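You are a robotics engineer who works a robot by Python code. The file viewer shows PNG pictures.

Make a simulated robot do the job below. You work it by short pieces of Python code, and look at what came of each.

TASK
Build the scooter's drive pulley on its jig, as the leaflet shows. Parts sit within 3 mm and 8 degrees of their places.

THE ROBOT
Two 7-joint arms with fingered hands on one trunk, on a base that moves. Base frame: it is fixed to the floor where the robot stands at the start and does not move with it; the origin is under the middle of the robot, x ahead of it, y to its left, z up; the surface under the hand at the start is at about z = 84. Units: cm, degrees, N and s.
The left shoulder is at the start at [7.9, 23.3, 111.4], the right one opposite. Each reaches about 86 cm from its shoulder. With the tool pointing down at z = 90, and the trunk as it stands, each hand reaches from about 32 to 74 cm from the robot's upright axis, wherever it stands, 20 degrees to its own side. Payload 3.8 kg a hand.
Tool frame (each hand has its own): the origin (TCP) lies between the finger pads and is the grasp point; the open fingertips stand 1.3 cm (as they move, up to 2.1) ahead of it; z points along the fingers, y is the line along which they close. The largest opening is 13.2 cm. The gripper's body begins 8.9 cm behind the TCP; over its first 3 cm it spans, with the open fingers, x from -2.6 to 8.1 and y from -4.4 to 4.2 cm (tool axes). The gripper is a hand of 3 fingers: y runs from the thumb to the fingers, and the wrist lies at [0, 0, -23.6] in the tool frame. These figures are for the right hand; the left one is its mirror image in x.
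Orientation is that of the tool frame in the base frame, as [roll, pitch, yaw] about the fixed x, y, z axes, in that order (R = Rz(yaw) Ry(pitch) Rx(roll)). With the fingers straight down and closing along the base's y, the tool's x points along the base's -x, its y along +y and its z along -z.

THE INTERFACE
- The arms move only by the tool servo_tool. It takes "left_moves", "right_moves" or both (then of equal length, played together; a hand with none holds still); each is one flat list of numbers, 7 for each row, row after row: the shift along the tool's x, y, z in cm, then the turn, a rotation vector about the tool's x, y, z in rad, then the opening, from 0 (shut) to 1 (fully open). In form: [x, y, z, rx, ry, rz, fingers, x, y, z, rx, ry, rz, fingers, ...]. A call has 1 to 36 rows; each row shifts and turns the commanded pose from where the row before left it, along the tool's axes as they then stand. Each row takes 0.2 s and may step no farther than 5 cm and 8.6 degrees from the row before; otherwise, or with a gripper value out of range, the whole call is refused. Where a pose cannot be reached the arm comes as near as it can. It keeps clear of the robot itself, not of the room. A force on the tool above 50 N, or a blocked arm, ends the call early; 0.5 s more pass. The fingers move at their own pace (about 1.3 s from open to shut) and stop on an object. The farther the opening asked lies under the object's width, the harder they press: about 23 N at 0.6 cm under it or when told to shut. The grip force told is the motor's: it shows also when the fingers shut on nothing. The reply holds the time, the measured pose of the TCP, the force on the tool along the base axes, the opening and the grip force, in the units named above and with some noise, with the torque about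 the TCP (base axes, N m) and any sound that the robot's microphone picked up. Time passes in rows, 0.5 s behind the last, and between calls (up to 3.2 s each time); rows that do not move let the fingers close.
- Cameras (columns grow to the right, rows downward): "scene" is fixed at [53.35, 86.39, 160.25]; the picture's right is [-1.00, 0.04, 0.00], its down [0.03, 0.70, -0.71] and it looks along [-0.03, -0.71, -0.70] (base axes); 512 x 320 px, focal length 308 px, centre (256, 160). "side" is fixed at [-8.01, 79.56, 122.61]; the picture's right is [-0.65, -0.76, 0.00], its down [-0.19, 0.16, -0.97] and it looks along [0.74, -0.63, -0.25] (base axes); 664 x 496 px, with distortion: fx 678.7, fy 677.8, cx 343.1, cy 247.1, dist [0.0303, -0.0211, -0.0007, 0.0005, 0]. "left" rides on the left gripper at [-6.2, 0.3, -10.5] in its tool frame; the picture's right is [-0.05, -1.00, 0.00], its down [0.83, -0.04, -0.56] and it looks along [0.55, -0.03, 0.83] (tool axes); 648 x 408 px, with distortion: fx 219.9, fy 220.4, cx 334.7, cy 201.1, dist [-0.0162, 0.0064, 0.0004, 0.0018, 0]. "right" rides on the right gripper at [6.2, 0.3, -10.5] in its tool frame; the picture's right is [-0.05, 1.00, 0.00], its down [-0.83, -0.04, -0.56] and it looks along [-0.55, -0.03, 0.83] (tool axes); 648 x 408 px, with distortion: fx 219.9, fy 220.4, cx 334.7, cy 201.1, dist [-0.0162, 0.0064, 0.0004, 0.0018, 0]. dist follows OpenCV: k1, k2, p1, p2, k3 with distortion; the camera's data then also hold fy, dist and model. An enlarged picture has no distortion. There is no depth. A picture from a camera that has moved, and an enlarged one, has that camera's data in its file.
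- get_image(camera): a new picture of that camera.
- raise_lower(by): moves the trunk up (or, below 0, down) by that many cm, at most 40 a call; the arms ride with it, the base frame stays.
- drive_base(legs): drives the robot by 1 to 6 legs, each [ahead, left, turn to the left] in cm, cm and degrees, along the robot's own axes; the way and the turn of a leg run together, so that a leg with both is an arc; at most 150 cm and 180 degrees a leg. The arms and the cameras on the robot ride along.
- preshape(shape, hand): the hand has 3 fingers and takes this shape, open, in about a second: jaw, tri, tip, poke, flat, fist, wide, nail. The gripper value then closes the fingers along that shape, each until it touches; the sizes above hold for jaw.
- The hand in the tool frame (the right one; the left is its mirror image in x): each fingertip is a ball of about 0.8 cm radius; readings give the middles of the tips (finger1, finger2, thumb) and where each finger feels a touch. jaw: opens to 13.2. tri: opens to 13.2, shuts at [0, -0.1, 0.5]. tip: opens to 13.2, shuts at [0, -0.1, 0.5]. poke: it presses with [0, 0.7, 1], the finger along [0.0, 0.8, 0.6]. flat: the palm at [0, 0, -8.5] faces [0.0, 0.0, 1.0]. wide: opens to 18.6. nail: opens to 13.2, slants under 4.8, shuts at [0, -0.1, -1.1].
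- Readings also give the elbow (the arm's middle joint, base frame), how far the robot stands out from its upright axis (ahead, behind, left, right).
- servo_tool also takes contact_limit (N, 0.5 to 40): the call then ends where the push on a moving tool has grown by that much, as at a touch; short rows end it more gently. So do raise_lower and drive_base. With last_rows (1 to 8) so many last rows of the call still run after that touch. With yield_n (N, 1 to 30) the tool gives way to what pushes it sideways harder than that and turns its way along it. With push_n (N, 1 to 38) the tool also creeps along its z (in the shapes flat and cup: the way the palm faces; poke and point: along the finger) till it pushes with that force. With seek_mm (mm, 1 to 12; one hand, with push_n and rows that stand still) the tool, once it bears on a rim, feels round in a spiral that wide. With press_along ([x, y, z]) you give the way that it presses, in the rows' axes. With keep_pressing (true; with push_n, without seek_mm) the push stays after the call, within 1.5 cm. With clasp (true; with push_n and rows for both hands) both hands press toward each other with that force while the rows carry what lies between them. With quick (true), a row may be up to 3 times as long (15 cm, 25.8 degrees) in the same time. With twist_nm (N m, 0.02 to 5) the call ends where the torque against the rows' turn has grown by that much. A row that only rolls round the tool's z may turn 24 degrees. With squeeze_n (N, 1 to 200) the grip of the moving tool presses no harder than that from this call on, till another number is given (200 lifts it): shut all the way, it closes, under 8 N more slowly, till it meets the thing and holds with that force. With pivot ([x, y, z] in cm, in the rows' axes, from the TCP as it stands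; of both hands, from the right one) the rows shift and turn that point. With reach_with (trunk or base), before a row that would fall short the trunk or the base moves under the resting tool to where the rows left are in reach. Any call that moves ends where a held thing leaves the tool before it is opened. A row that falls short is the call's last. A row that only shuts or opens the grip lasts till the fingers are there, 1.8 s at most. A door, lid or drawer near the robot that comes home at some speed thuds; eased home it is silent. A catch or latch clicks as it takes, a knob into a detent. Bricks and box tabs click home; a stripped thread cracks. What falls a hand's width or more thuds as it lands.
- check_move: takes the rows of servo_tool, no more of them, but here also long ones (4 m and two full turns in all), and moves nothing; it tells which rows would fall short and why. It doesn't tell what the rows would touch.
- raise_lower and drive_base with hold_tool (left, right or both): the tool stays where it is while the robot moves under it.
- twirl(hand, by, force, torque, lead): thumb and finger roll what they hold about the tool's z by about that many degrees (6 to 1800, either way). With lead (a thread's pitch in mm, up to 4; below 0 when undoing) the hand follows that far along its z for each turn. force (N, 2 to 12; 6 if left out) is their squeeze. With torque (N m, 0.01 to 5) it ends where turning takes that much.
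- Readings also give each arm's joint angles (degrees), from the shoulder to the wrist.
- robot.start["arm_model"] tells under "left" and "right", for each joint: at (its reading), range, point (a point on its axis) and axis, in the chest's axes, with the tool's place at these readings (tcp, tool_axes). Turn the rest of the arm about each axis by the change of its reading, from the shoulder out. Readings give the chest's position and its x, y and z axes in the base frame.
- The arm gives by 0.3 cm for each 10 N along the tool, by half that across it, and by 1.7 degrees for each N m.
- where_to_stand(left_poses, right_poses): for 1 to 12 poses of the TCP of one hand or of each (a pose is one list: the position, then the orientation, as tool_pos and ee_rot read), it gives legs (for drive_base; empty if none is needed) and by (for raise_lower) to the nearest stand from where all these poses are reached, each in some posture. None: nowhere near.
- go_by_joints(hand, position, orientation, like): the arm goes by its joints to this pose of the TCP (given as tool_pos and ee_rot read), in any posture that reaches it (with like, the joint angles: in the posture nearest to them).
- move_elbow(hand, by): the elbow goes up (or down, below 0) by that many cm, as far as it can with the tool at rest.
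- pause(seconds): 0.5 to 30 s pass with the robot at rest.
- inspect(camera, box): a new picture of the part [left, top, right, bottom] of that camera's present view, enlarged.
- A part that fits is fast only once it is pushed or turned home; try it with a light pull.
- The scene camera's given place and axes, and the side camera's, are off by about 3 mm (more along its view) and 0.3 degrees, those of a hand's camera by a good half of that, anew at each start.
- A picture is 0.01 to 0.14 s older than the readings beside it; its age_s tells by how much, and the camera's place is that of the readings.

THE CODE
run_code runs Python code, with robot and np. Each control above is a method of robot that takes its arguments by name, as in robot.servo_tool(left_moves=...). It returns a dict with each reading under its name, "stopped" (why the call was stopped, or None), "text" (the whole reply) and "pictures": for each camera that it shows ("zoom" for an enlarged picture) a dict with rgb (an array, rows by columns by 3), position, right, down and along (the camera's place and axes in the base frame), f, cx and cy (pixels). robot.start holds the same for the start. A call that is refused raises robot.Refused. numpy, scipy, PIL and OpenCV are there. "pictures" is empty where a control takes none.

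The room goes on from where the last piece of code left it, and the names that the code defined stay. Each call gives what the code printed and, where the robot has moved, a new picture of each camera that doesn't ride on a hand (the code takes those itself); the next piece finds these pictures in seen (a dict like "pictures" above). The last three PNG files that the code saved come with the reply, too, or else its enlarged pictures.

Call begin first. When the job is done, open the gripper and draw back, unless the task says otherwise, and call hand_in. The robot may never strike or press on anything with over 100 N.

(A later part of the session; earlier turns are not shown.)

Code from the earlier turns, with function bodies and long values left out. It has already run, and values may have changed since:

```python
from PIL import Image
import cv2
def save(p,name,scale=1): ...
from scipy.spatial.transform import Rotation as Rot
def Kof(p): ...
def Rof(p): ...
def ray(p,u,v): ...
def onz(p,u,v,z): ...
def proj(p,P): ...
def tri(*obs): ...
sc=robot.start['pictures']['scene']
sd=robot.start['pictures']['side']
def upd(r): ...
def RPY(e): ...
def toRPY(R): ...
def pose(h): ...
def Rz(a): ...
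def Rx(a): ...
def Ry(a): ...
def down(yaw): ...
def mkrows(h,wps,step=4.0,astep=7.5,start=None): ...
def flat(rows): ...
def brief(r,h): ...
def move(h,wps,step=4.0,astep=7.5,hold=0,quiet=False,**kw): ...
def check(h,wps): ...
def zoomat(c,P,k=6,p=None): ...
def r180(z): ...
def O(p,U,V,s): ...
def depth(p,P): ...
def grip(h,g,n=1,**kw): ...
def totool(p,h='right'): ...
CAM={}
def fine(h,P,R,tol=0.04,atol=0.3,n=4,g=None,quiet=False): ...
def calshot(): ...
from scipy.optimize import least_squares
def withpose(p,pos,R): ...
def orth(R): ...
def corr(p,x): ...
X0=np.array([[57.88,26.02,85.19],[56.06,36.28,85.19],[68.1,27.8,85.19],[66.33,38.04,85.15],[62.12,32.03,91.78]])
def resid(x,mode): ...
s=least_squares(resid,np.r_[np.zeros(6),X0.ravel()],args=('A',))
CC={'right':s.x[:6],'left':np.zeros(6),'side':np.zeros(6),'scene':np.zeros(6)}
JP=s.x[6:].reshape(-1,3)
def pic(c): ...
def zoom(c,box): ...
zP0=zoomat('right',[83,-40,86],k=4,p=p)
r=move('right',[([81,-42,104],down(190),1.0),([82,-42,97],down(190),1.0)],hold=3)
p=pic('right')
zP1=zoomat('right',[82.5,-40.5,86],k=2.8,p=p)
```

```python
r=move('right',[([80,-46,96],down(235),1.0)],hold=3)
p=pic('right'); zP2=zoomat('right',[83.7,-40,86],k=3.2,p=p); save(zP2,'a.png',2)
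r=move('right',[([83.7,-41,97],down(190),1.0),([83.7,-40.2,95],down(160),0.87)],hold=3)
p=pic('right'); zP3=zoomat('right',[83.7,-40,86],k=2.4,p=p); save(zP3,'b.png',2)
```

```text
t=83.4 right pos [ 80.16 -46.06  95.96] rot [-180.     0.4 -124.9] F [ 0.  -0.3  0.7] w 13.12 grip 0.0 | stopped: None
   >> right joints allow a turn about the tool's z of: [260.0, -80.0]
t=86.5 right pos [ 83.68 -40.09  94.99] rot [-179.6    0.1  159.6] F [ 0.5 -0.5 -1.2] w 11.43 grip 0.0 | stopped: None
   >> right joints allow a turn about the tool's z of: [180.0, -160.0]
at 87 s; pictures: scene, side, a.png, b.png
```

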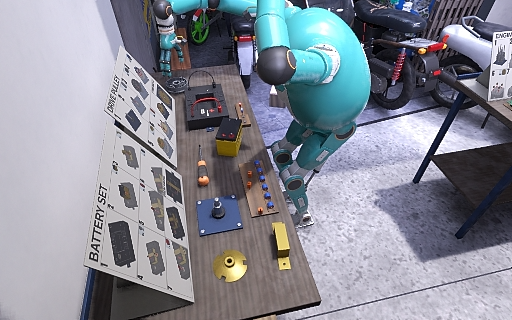

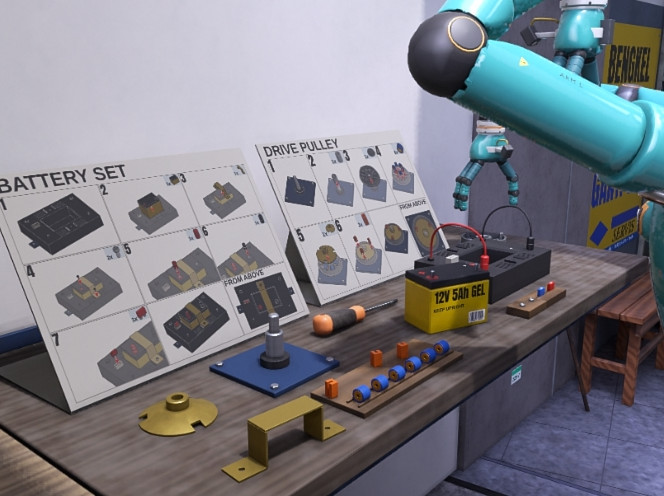

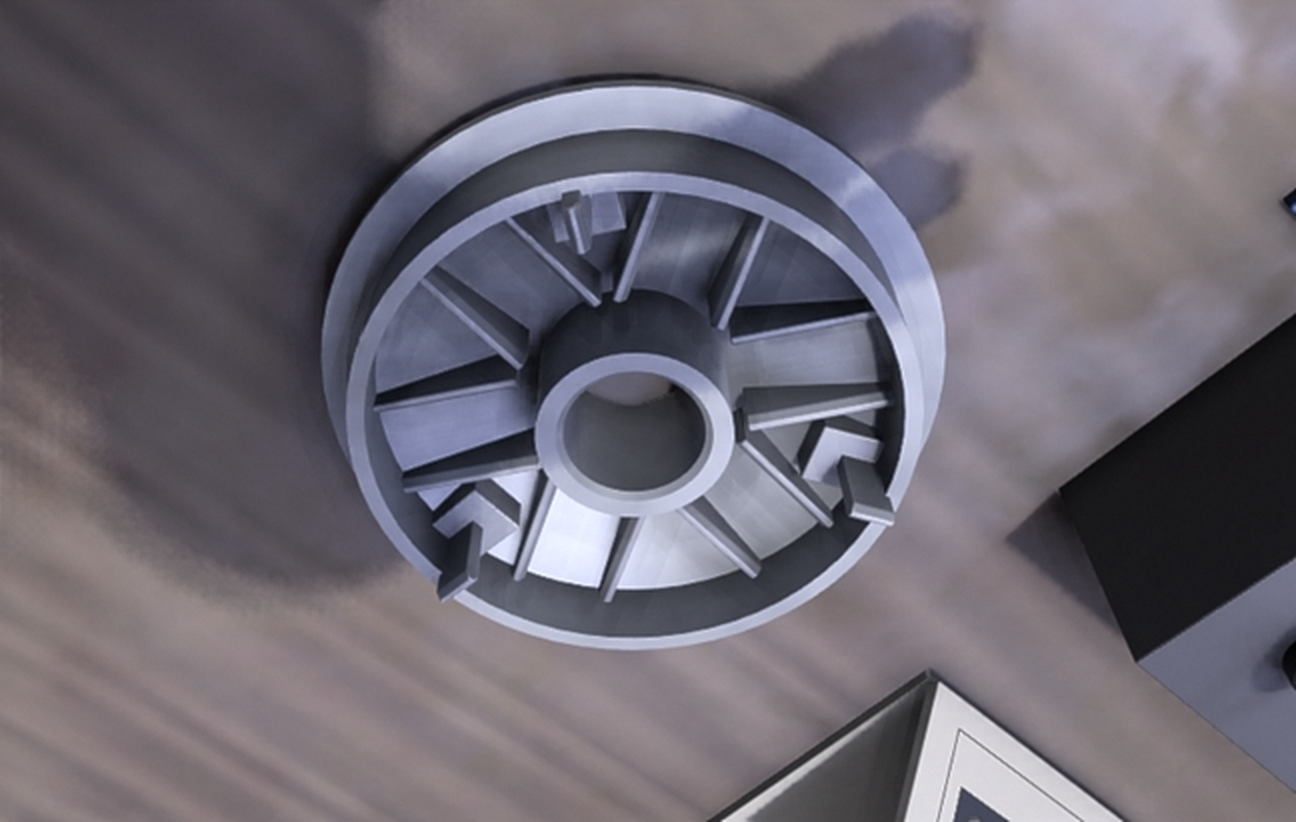

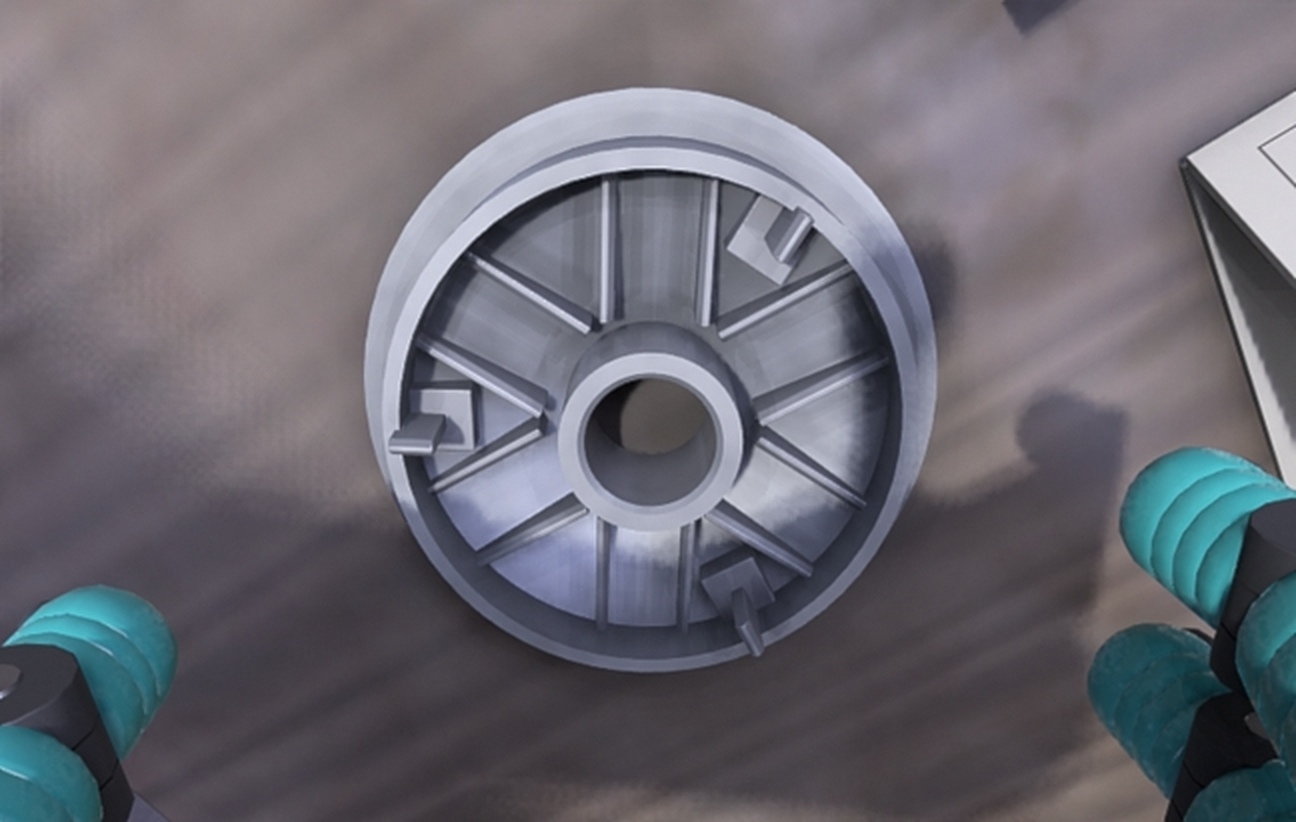

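```python
def T3(a,b,c): return tri(O(zP1,*a,2),O(zP2,*b,2),O(zP3,*c,2))
hub=T3((665,510),(634,433),(651,441)); print('hub',hub); H=hub[0]
def rel(t): 
    d=t[0]-H; return f"r={np.hypot(d[0],d[1]):.2f} ang={np.degrees(np.arctan2(d[1],d[0])):.1f} z={t[0][2]:.2f} res={t[1]}"
print('post0 out',rel(T3((648,745),(443,598),(757,654)))); print('post0 in',rel(T3((649,711),(472,577),(745,622))))
print('post120 out',rel(T3((916,404),(892,520),(809,217)))); print('post120 in',rel(T3((878,421),(852,510),(783,257))))
print('post240 out',rel(T3((436,388),(574,195),(391,450)))); print('post240 in',rel(T3((472,408),(584,249),(432,450))))
print('ped',rel(T3((620,650),(474,492),(702,582))),rel(T3((676,652),(518,524),(753,558))))
print('ribA in',rel(T3((769,449),(746,441),(721,335))),'out',rel(T3((906,455),(830,524),(850,268))))
print('ribB in',rel(T3((757,541),(686,511),(762,421))),'out',rel(T3((888,546),(757,576),(885,360))))
def circ(c,r,z,n=180):
    a=np.linspace(0,2*np.pi,n,endpoint=False); return np.c_[c[0]+r*np.cos(a),c[1]+r*np.sin(a),np.full(n,z)]
def fitext(obs,x0):
    def f(x):
        o=[]
        for z,s,ex in obs:
            uv=proj(z,circ(x[:2],x[2],x[3]))*s; e=[uv[:,0].min(),uv[:,0].max(),uv[:,1].min(),uv[:,1].max()]
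            o+=[a-b for a,b in zip(e,ex) if b is not None]
        return o
    s=least_squares(f,x0); return s.x,np.round(s.fun,1)
print('rim outer',fitext([(zP1,2,(394,938,226,740)),(zP2,2,(346,922,173,650)),(zP3,2,(385,920,148,672))],[83.7,-40,4.7,87]))
print('rim inner',fitext([(zP1,2,(412,921,246,725)),(zP2,2,(365,903,191,636)),(zP3,2,(402,903,169,657))],[83.7,-40,4.4,87]))
print('hub outer',fitext([(zP1,2,(571,759,422,598)),(zP2,2,(535,734,353,514)),(zP3,2,(559,744,352,530))],[83.7,-40,1.7,87]))
print('flange',fitext([(zP1,2,(367,955,160,None)),(zP2,2,(321,946,86,None)),(zP3,2,(364,937,88,None))],[83.7,-40,5.5,85]))
print('wall foot',fitext([(zP1,2,(None,None,207,None)),(zP2,2,(None,None,129,None)),(zP3,2,(None,None,136,None)),(zP0,1.5,(None,None,187,None))],[83.7,-40,4.7,85]))
print('leaf corner',tri(O(zP1,1165,510,2),O(zP2,928,671,2),O(zP3,1181,162,2)),'box foot',tri(O(zP1,1121,262,2),O(zP2,1061,490,2)))
```

```text
hub (array([ 83.99, -40.09,  86.61]), [0.11, 0.07, 0.05])
post0 out r=4.64 ang=4.3 z=87.37 res=[0.12, 0.1, 0.05]
post0 in r=3.94 ang=4.8 z=87.25 res=[0.08, 0.07, 0.02]
post120 out r=4.66 ang=124.6 z=87.24 res=[0.1, 0.09, 0.02]
post120 in r=3.96 ang=124.2 z=87.18 res=[0.08, 0.07, 0.04]
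post240 out r=4.72 ang=-114.9 z=87.17 res=[0.18, 0.21, 0.1]
post240 in r=3.97 ang=-115.4 z=87.33 res=[0.08, 0.11, 0.05]
ped r=3.47 ang=-5.2 z=85.81 res=[0.09, 0.07, 0.05] r=3.52 ang=13.9 z=85.67 res=[0.11, 0.11, 0.05]
ribA in r=2.14 ang=120.7 z=85.76 res=[0.12, 0.11, 0.03] out r=4.54 ang=106.3 z=85.78 res=[0.12, 0.1, 0.04]
ribB in r=1.99 ang=77.5 z=86.48 res=[0.12, 0.14, 0.05] out r=4.49 ang=83.9 z=85.93 res=[0.12, 0.11, 0.04]
rim outer (array([ 84.02, -40.09,   4.9 ,  86.76]), array([-3.1, -2.9, -4.7, -4.7, -2.3, -1.9,  4.3,  3.2,  1.8,  2.3, -0.2, -1.5]))
rim inner (array([ 84.01, -40.08,   4.59,  86.71]), array([-2.9, -3.6, -5. , -4.1, -1.9, -1.4,  3.9,  3.4,  2.8,  1.8, -0.5, -0.7]))
hub outer (array([ 84.01, -40.09,   1.7 ,  86.73]), array([-2.7, -3.4, -5.3, -5.4, -2.2, -2.6,  3.2,  5.4,  2.7,  1.7, -0.7, -0.7]))
flange (array([ 83.97, -40.11,   5.59,  85.11]), array([-2.8, -4.3, -5.9, -0.5, -1.5,  4.9,  2.6,  2.1, -0.9]))
wall foot (array([ 84.67, -40.05,   5.5 ,  85.29]), array([ 0.,  0., -0.,  0.]))
leaf corner (array([ 83.9 , -29.41,  83.77]), [0.12, 0.08, 0.04]) box foot (array([ 79.3 , -31.93,  83.51]), [0.13, 0.13])
at 87 s; pictures: none, as the robot has not moved
```

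```python
MOUNT={'right':(np.array([6.2,0.3,-10.5]),CAM['right'][1]),'left':(np.array([-6.2,0.3,-10.5]),CAM['left'][1])}
def toolfrom(p,h='right'):
    pos,Rc=p['raw']; R=Rc@MOUNT[h][1].T; return pos-R@MOUNT[h][0],R
tp,tR=toolfrom(zP3); print(tp,toRPY(tR),pose('right')[0], onz(zP3,651/2,441/2,86.73))
R=down(160)
r=move('right',[([84.0,-40.1,90],R,0.87)],step=1.5,hold=2,contact_limit=4)
p=pic('right'); z=zoomat('right',[84,-40,86.7],k=1.8,p=p); save(z,'a.png',2)
print(toolfrom(z)[0])
def overlay(z,curves,name,s=2,col=(255,0,0)):
    im=np.array(Image.fromarray(z['rgb']).resize((int(z['rgb'].shape[1]*s),int(z['rgb'].shape[0]*s)),Image.LANCZOS))
    for c in curves:
        uv=proj(z,c)*s
        if len(uv)==1: cv2.drawMarker(im,tuple(int(round(a)) for a in uv[0]),col,cv2.MARKER_CROSS,12,1)
        else: cv2.polylines(im,[np.round(uv*16).astype(np.int32)],False,col,1,cv2.LINE_AA,4)
    if name: save(im,name)
    return im
_=overlay(z,[circ([84,-40.1],4.9,86.75),circ([84,-40.1],1.7,86.73)],'a.png')
```

```text
[ 83.56 -40.1   94.92] [-179.59   -0.09  159.68] [ 83.68 -40.09  94.99] [ 83.92 -40.11  86.73]
t=89.1 right pos [ 83.96 -40.02  89.94] rot [179.9  -0.1 160.1] F [ 0.1  0.2 -0.2] w 11.44 grip 0.0 | stopped: None
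   >> right joints allow a turn about the tool's z of: [180.0, -160.0]
[ 84.   -40.06  89.91]
at 89 s; pictures: scene, side, a.png
```

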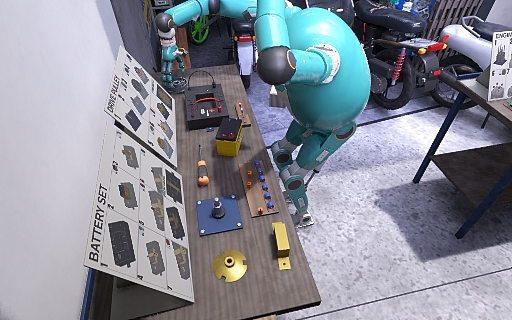

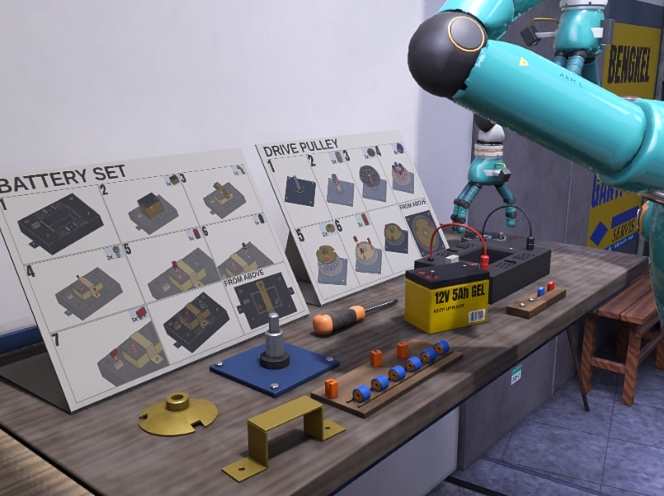

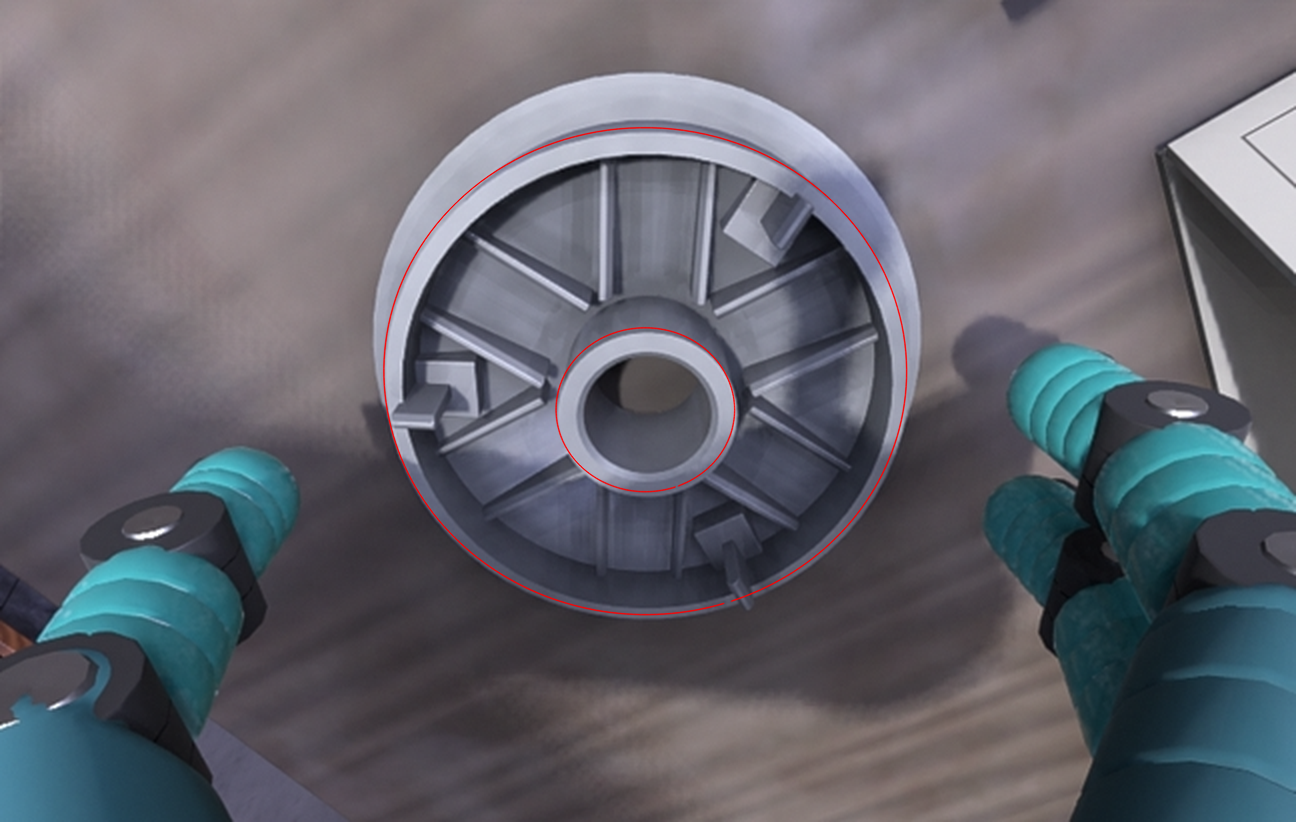

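```python
r=move('right',[([84.05,-40.1,86.6],R,0.87)],step=0.8,hold=2,contact_limit=4)
if not r['stopped']:
    r=grip('right',0.6,n=4,squeeze_n=7)
    r=grip('right',0.5,n=3,squeeze_n=22)
p=pic('right'); z=zoomat('right',[84,-40,86.7],k=1.6,p=p); save(z,'a.png',2); zPg=z
print(toolfrom(z)[0])
z=zoomat('scene',[84,-40,87],k=6); save(z,'b.png',2)
```

```text
t=91.0 right pos [ 84.05 -40.27  86.68] rot [179.9  -0.1 160.1] F [0.1 0.2 0.4] w 11.44 grip 0.1 | stopped: None
   >> right joints allow a turn about the tool's z of: [180.0, -160.0]
t=92.6 right pos [ 84.05 -40.23  86.68] rot [179.8  -0.2 160.1] F [ 0.3  0.5 -0.2] w 9.02 grip 7.5 | stopped: None
   >> right joints allow a turn about the tool's z of: [180.0, -160.0]
{'right_fingertips': [[1.16, 5.21, 0.45], [-1.19, 5.17, 0.43], [0.01, -5.8, 0.43]], 'right_touch': [[1.11, 4.58, 0.64], [-1.0, 4.64, 0.55], [0.1, -5.23, 0.38]]}
t=93.5 right pos [ 84.05 -40.26  86.66] rot [179.8  -0.1 160.1] F [ 0.   1.2 -0.3] w 8.7 grip 21.8 | stopped: None
   >> right joints allow a turn about the tool's z of: [180.0, -160.0]
{'right_fingertips': [[1.22, 5.05, 0.45], [-1.19, 5.17, 0.43], [0.01, -5.7, 0.39]], 'right_touch': [[1.15, 4.5, 0.46], [-0.82, 4.98, 1.02], [0.03, -5.06, 0.21]]}
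[ 83.94 -40.03  86.53]
at 94 s; pictures: scene, side, a.png, b.png
```

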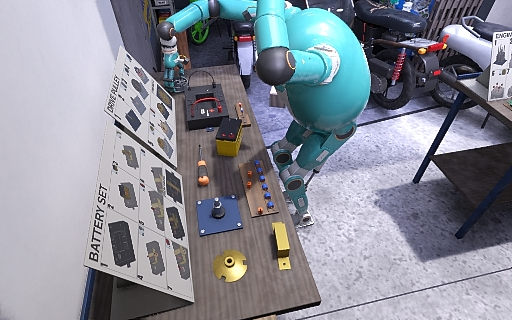

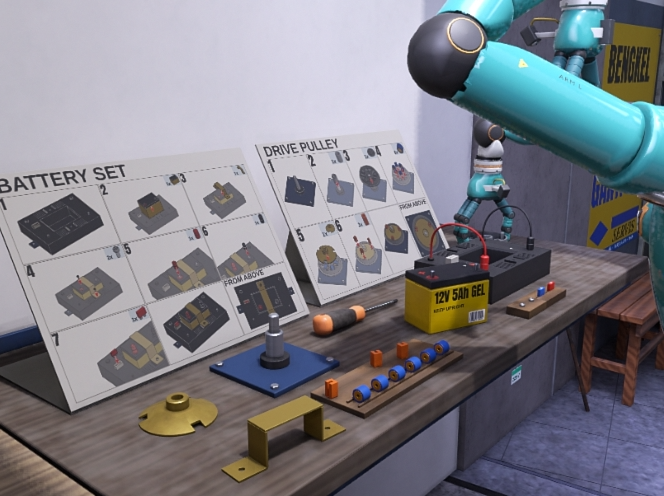

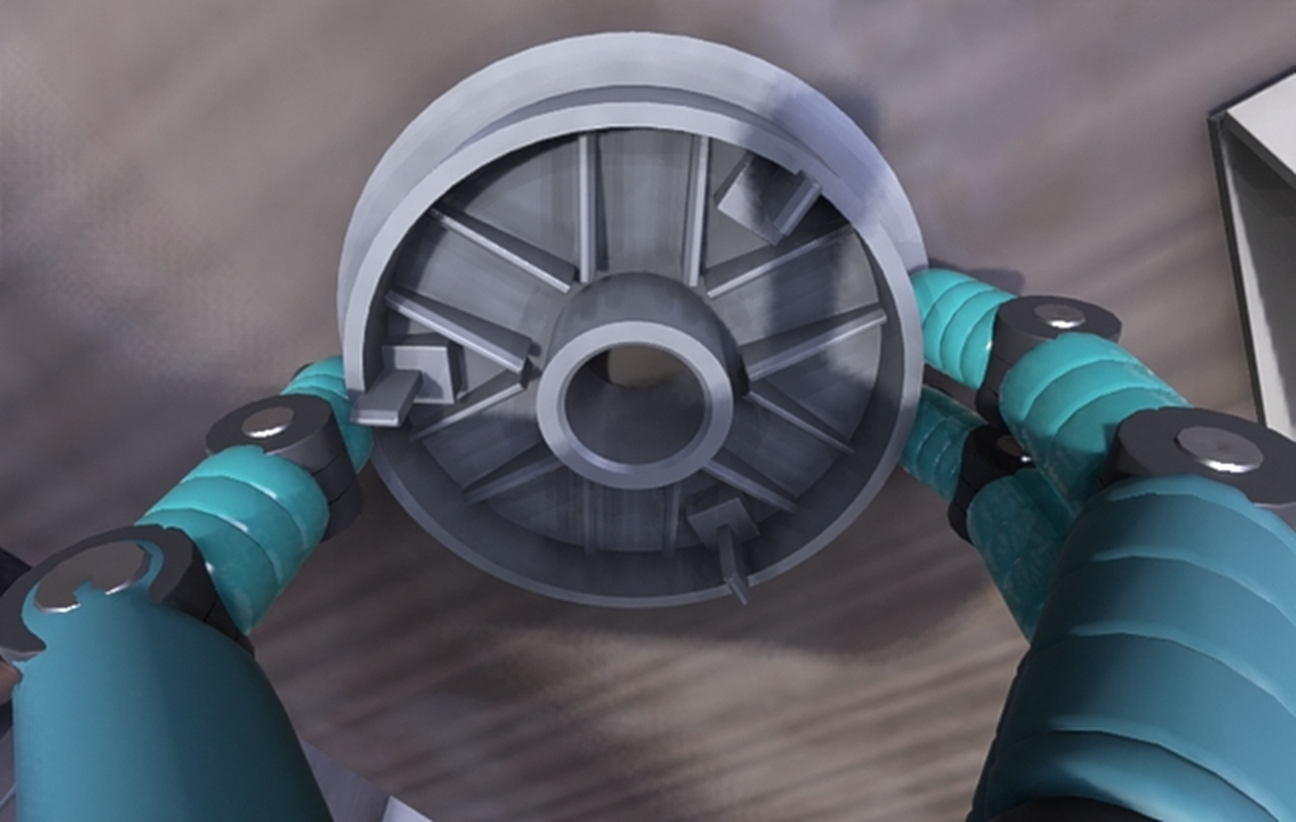

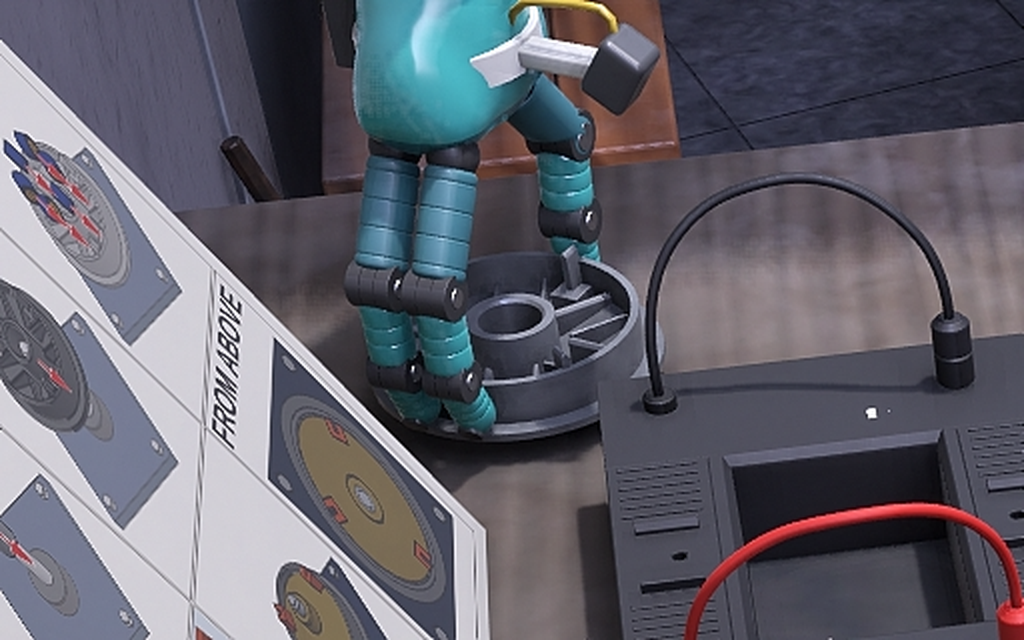

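```python
r=move('right',[([84.05,-40.25,88.7],R,0.5)],step=0.5,hold=3)
print(r['right_fingertips'],r['right_touch'],r['right_mean force'],r['right_moment'])
p=pic('right'); z=zoomat('right',pose('right')[0],k=1.6,p=p); save(z,'a.png',2); zPh=z
z=zoomat('scene',[84,-40,88],k=6); save(z,'b.png',2)
```

```text
t=95.2 right pos [ 84.22 -40.17  88.75] rot [179.9  -0.2 160.1] F [ 0.3  0.3 -2.6] w 8.67 grip 22.0 | stopped: None
   >> right joints allow a turn about the tool's z of: [180.0, -160.0]
[[1.22, 5.05, 0.45], [-1.19, 5.17, 0.43], [0.01, -5.7, 0.39]] [[1.04, 4.55, 0.47], [-0.77, 4.99, 0.93], [0.02, -5.08, 0.24]] [-0.05, -0.44, -2.66] [-0.01, 0.01, -0.02]
at 95 s; pictures: scene, side, a.png, b.png
```

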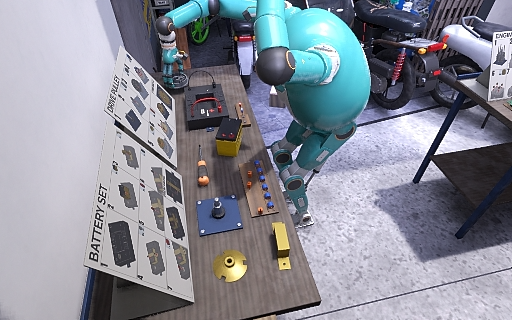

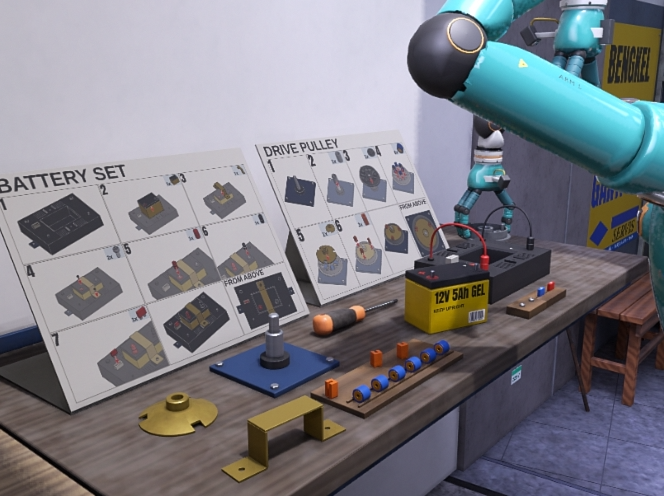

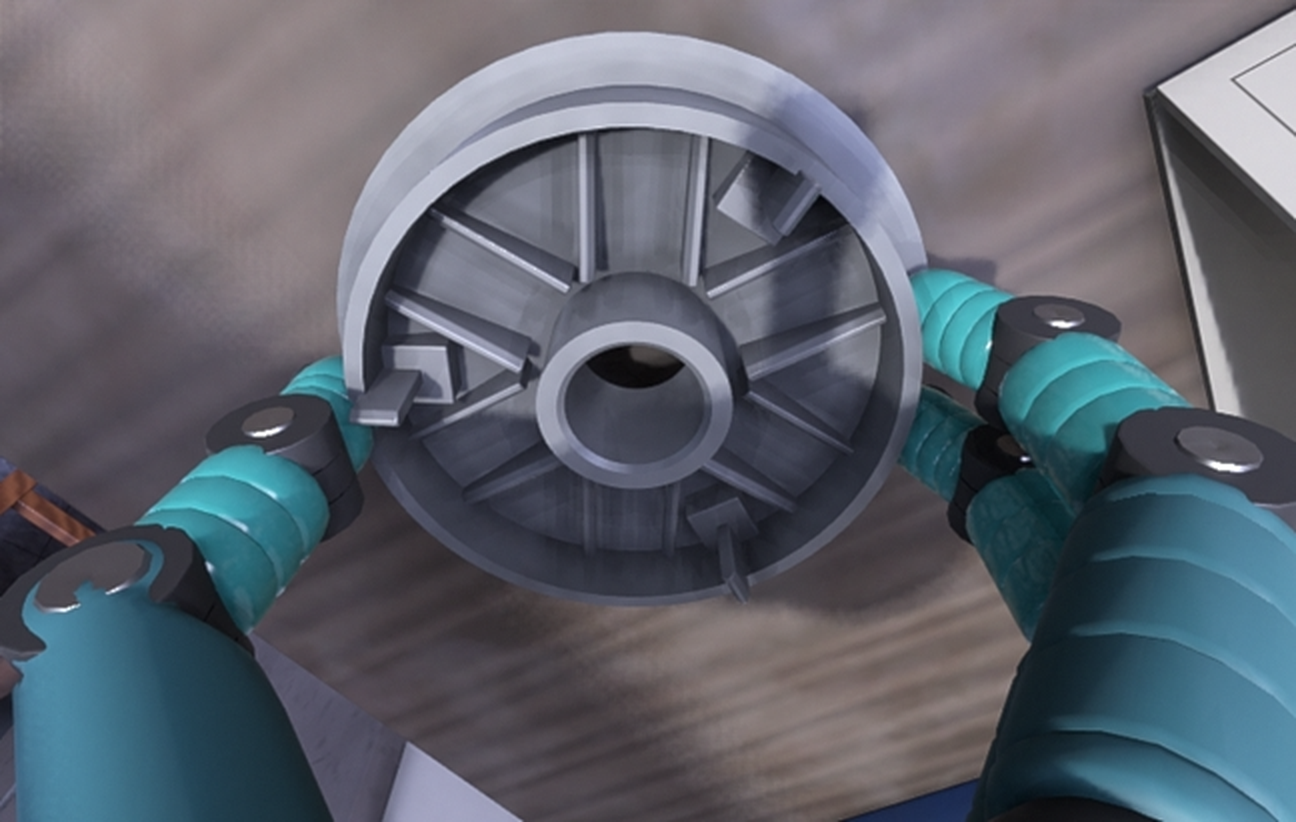

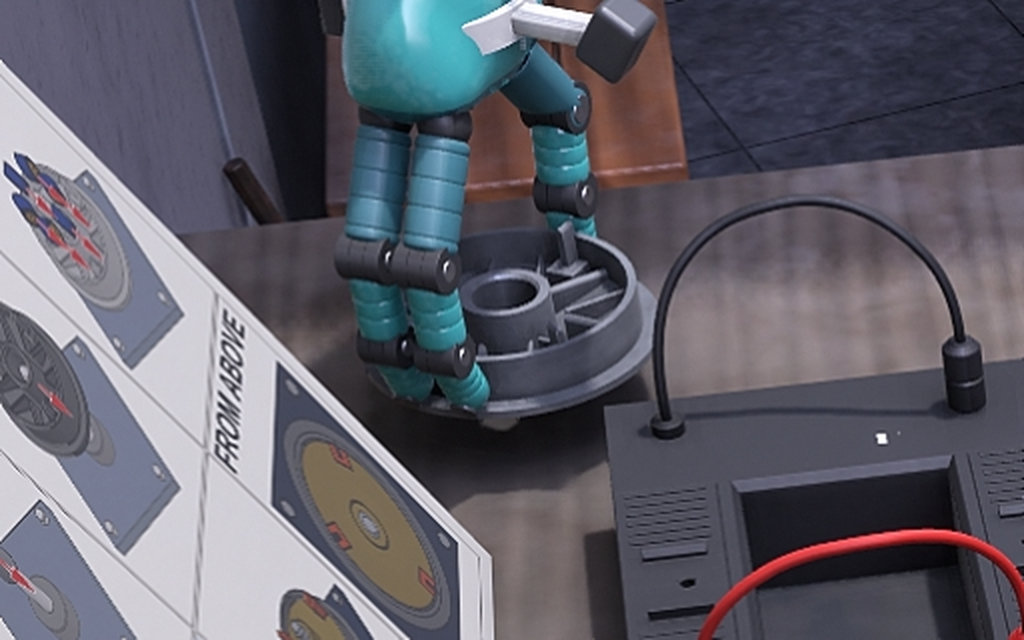

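```python
r=move('right',[([84,-41,96],R,0.5),([80,-42,106],down(175),0.5),([66,-41,107],down(190),0.5)],step=2,astep=4)
r=upd(robot.drive_base(legs=[[-7,0,0],[0,50,0.5]])); brief(r,'right'); print(r['robot x, y, heading'],r['stands out'])
print(r['right_fingertips'],r['right_touch'])
p=pic('right'); z=zoomat('right',pose('right')[0],k=1.6,p=p); save(z,'a.png',2)
```

```text
t=99.3 right pos [ 65.68 -40.8  106.99] rot [-179.6    0.5 -170.1] F [-0.2  0.2 -3.1] w 8.66 grip 22.2 | stopped: None
   >> right joints allow a turn about the tool's z of: [190.0, -160.0]
t=104.8 right pos [ 50.09   8.47 106.78] rot [-179.6    0.1 -169.7] F [ 0.2  0.5 -2.8] w 8.64 grip 22.4 | stopped: None
[9.31, 18.35, 10.0] [43.0, 28.0, 52.2, 50.8]
[[1.22, 5.05, 0.45], [-1.19, 5.17, 0.43], [0.01, -5.7, 0.39]] [[1.19, 4.58, 0.57], [-0.79, 5.01, 1.01], [-0.02, -5.1, 0.23]]
at 105 s; pictures: scene, side, a.png
```

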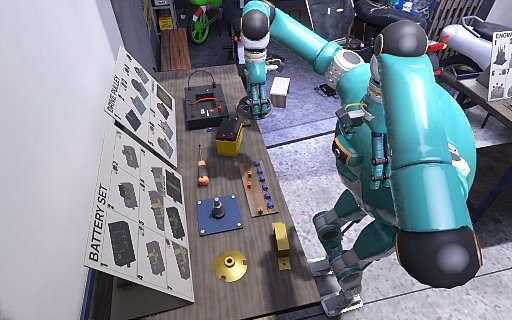

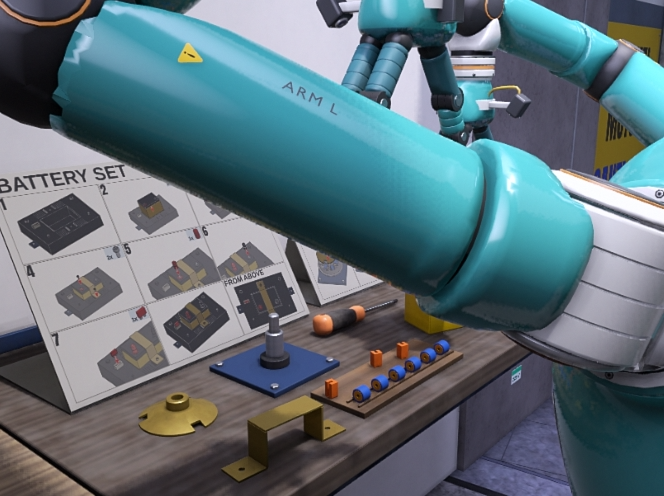

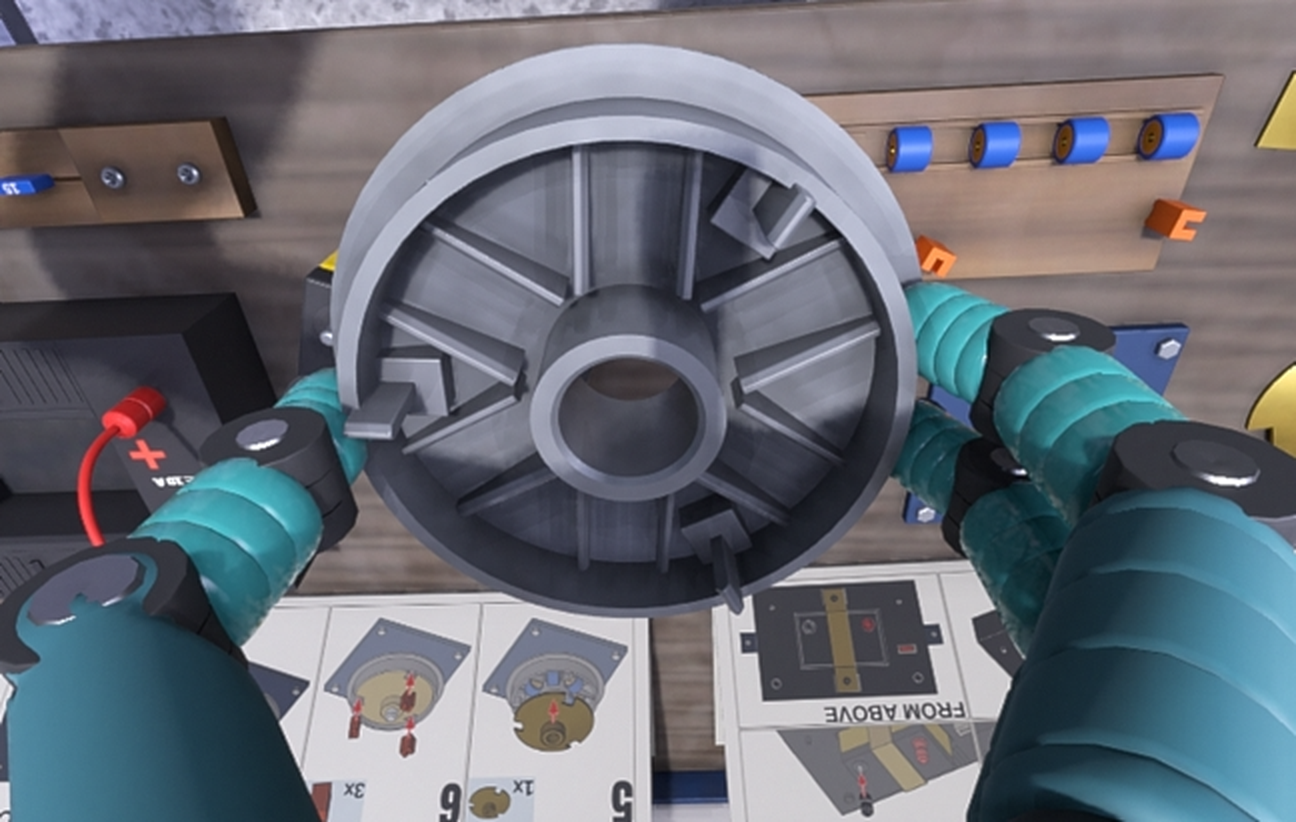

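```python
from scipy.ndimage import map_coordinates, gaussian_filter
def seg(a,b,n=12): return np.linspace(a,b,n)
def edgefit(z,curves_fn,x0,prior=None,ranges=(6,4,2.5,1.5),sig=0.8,minmag=2.0,verbose=False):
    img=np.stack([gaussian_filter(z['rgb'][...,i].astype(float),sig) for i in range(3)],0); Hh,Ww=img.shape[1:]
    x=np.array(x0,float)
    for rg in ranges:
        cs=curves_fn(x); T=[];N=[];W=[]
        for c in cs:
            uv=proj(z,c); t=np.gradient(uv,axis=0); t/=np.linalg.norm(t,axis=1)[:,None]+1e-9; n=np.c_[-t[:,1],t[:,0]]
            s=np.arange(-rg-0.5,rg+0.51,0.25); P=uv[:,None,:]+s[None,:,None]*n[:,None,:]
            v=np.stack([map_coordinates(img[i],[P[...,1],P[...,0]],order=1,mode='nearest') for i in range(3)],0)
            g=np.linalg.norm(v[:,:,4:]-v[:,:,:-4],axis=0)/np.sqrt(3); ss=s[2:-2]
            k=np.argmax(g*np.exp(-0.5*(ss/rg)**2)[None],1); m=g[np.arange(len(k)),k]
            ok=(m>minmag)&(k>0)&(k<len(ss)-1)&(uv[:,0]>2)&(uv[:,0]<Ww-3)&(uv[:,1]>2)&(uv[:,1]<Hh-3)
            T.append(uv+ss[k][:,None]*n);N.append(n);W.append(ok*np.minimum(m/8,1))
        T=np.vstack(T);N=np.vstack(N);W=np.concatenate(W)
        def f(x):
            uv=proj(z,np.vstack(curves_fn(x))); e=((uv-T)*N).sum(1)*W
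            return np.r_[e,prior(x)] if prior else e
        s=least_squares(f,x,loss='soft_l1',f_scale=0.5); x=s.x
    e=s.fun[:len(W)][W>0]
    if verbose: print('edges',int((W>0).sum()),'of',len(W),'median err',np.round(np.median(np.abs(e)),2))
    return x
PM=dict(ro=4.9,ri=4.6,ho=1.7,hi=1.35,wi=0.87,wo=1.07,zr=-0.95)
def pulley_local(m=PM,ribs=True):
    cs=[circ([0,0],m['ro'],0,90),circ([0,0],m['ri'],0,90),circ([0,0],m['ho'],0,40),circ([0,0],m['hi'],0,40)]
    if ribs:
        for k in range(6):
            Q=Rz(30+60*k)
            for w in (m['wi'],m['wo']):
                for s in(-1,1): cs.append(seg([2.2,s*w,m['zr']],[4.0,s*w,m['zr']],6)@Q.T)
    return cs
def xf(x): return Rot.from_rotvec(np.radians([x[3],x[4],0])).as_matrix()@Rz(x[5]),np.array(x[:3])
def placed(cs,x):
    Q,t=xf(x); return [c@Q.T+t for c in cs]
zH=z; tp,tR=toolfrom(zH)
c0=onz(zH,629/2,417/2,tp[2]+0.2); print(c0)
# circles first, then with ribs and shape parameters
x=edgefit(zH,lambda x:placed(pulley_local(ribs=False),np.r_[x,35]),[*c0,0,0],verbose=True); print(x)
def fn(x):
    m=dict(PM,ri=x[6],ho=x[7],hi=x[8],wi=x[9],wo=x[10],zr=x[11]); return placed(pulley_local(m),x[:6])
x=edgefit(zH,fn,[*x,35,4.6,1.7,1.35,.87,1.07,-.95],ranges=(2.5,2,1.5,1.5),verbose=True); print(np.round(x,3))
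print('centre in tool',tR.T@(x[:3]-tp),'tool rpy',toRPY(tR),'axis in tool',tR.T@xf(x)[0][:,2])
_=overlay(zH,fn(x),'a.png')
```

```text
[ 50.14   8.09 106.96]
edges 257 of 260 median err 0.03
[ 50.26   8.08 107.    -0.99   0.37]
edges 396 of 404 median err 0.2
[ 50.25   8.08 107.    -1.04   0.31  34.74   4.59   1.7    1.35   0.89   0.99  -1.  ]
centre in tool [ 0.02 -0.26 -0.24] tool rpy [-179.55    0.1  -169.67] axis in tool [-0.01  0.01 -1.  ]
at 105 s; pictures: a.png
```

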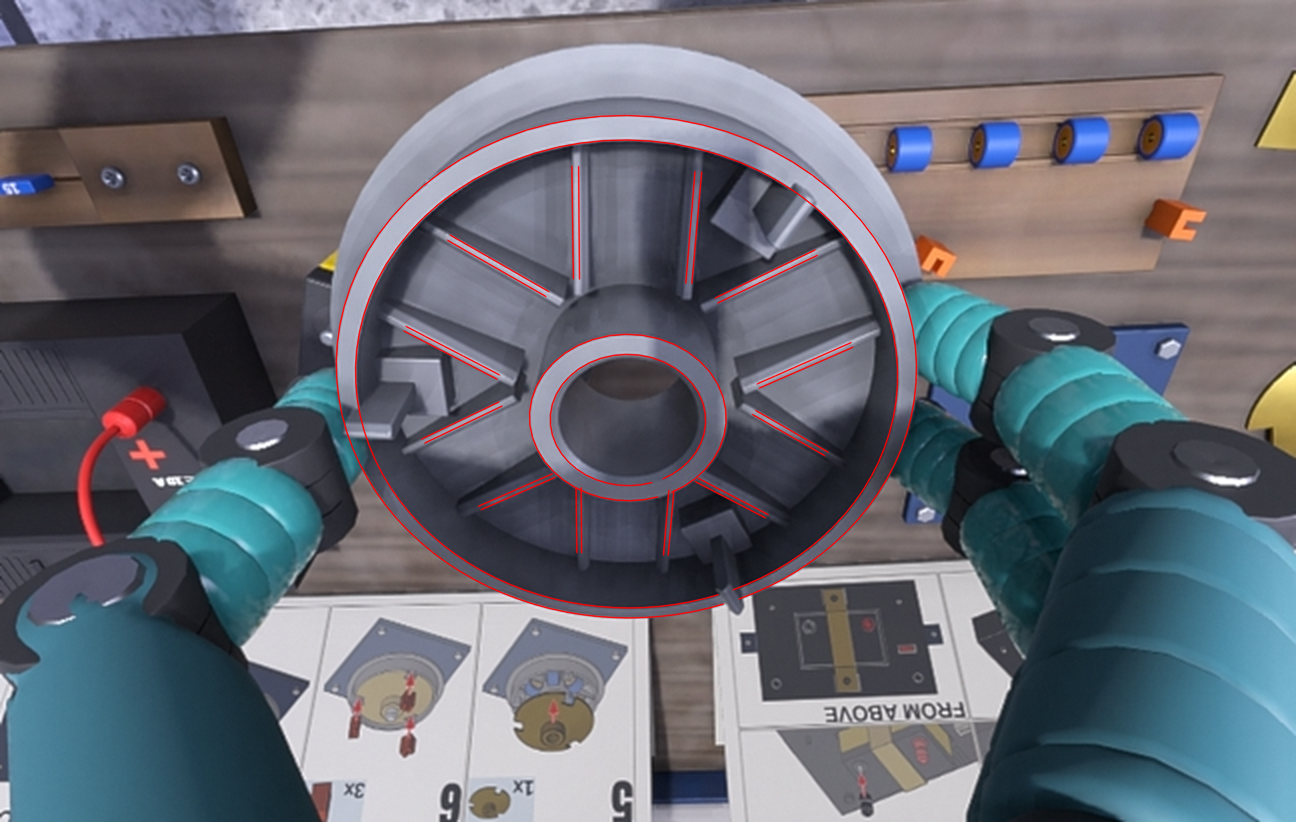

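```python
PM.update(ri=4.6,wi=0.86,wo=1.01,zr=-1.0)
Qp,cp=xf(x); Qin=tR.T@Qp; cin=tR.T@(cp-tp)
Rp=Rz(69.9)@Qin.T; print(toRPY(Rp))
JC=np.array([61.98,31.89])
def Tp(zr,d=(0,0)): return np.array([JC[0]+d[0],JC[1]+d[1],zr])-Rp@cin
r=move('right',[(Tp(104),Rp,0.5)],step=2,astep=4)
r=move('right',[(Tp(96),Rp,0.5)],step=1.5,hold=3)
p=pic('right'); z=zoomat('right',[62,31.9,93],k=1.5,p=p); zH=z
tp,tR=toolfrom(z); c=tp+tR@cin
x=edgefit(z,lambda x:placed(pulley_local(),x),[*c,0,0,69.9],verbose=True); print(x)
_=overlay(z,placed(pulley_local(),x)+[JP[i:i+1] for i in range(5)],'a.png')
z1=zoomat('side',[62.1,32,91],k=5); save(z1,'b.png',1.5)
z2=zoomat('scene',[62.1,32,91],k=5); save(z2,'c.png',2)
```

```text
[ 179.48    0.59 -134.52]
t=108.0 right pos [ 61.9   31.88 103.57] rot [ 179.3    0.3 -134.9] F [-0.9  0.  -1.4] w 8.63 grip 22.0 | stopped: None
   >> right joints allow a turn about the tool's z of: [240.0, -110.0]
t=109.8 right pos [62.01 32.19 95.9 ] rot [ 179.8    0.6 -134.4] F [ 0.3 -0.5 -2.7] w 8.63 grip 22.2 | stopped: None
   >> right joints allow a turn about the tool's z of: [230.0, -110.0]
edges 383 of 404 median err 0.22
[62.14 32.07 96.11 -0.18 -0.19 70.15]
at 110 s; pictures: scene, side, a.png, b.png, c.png
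```

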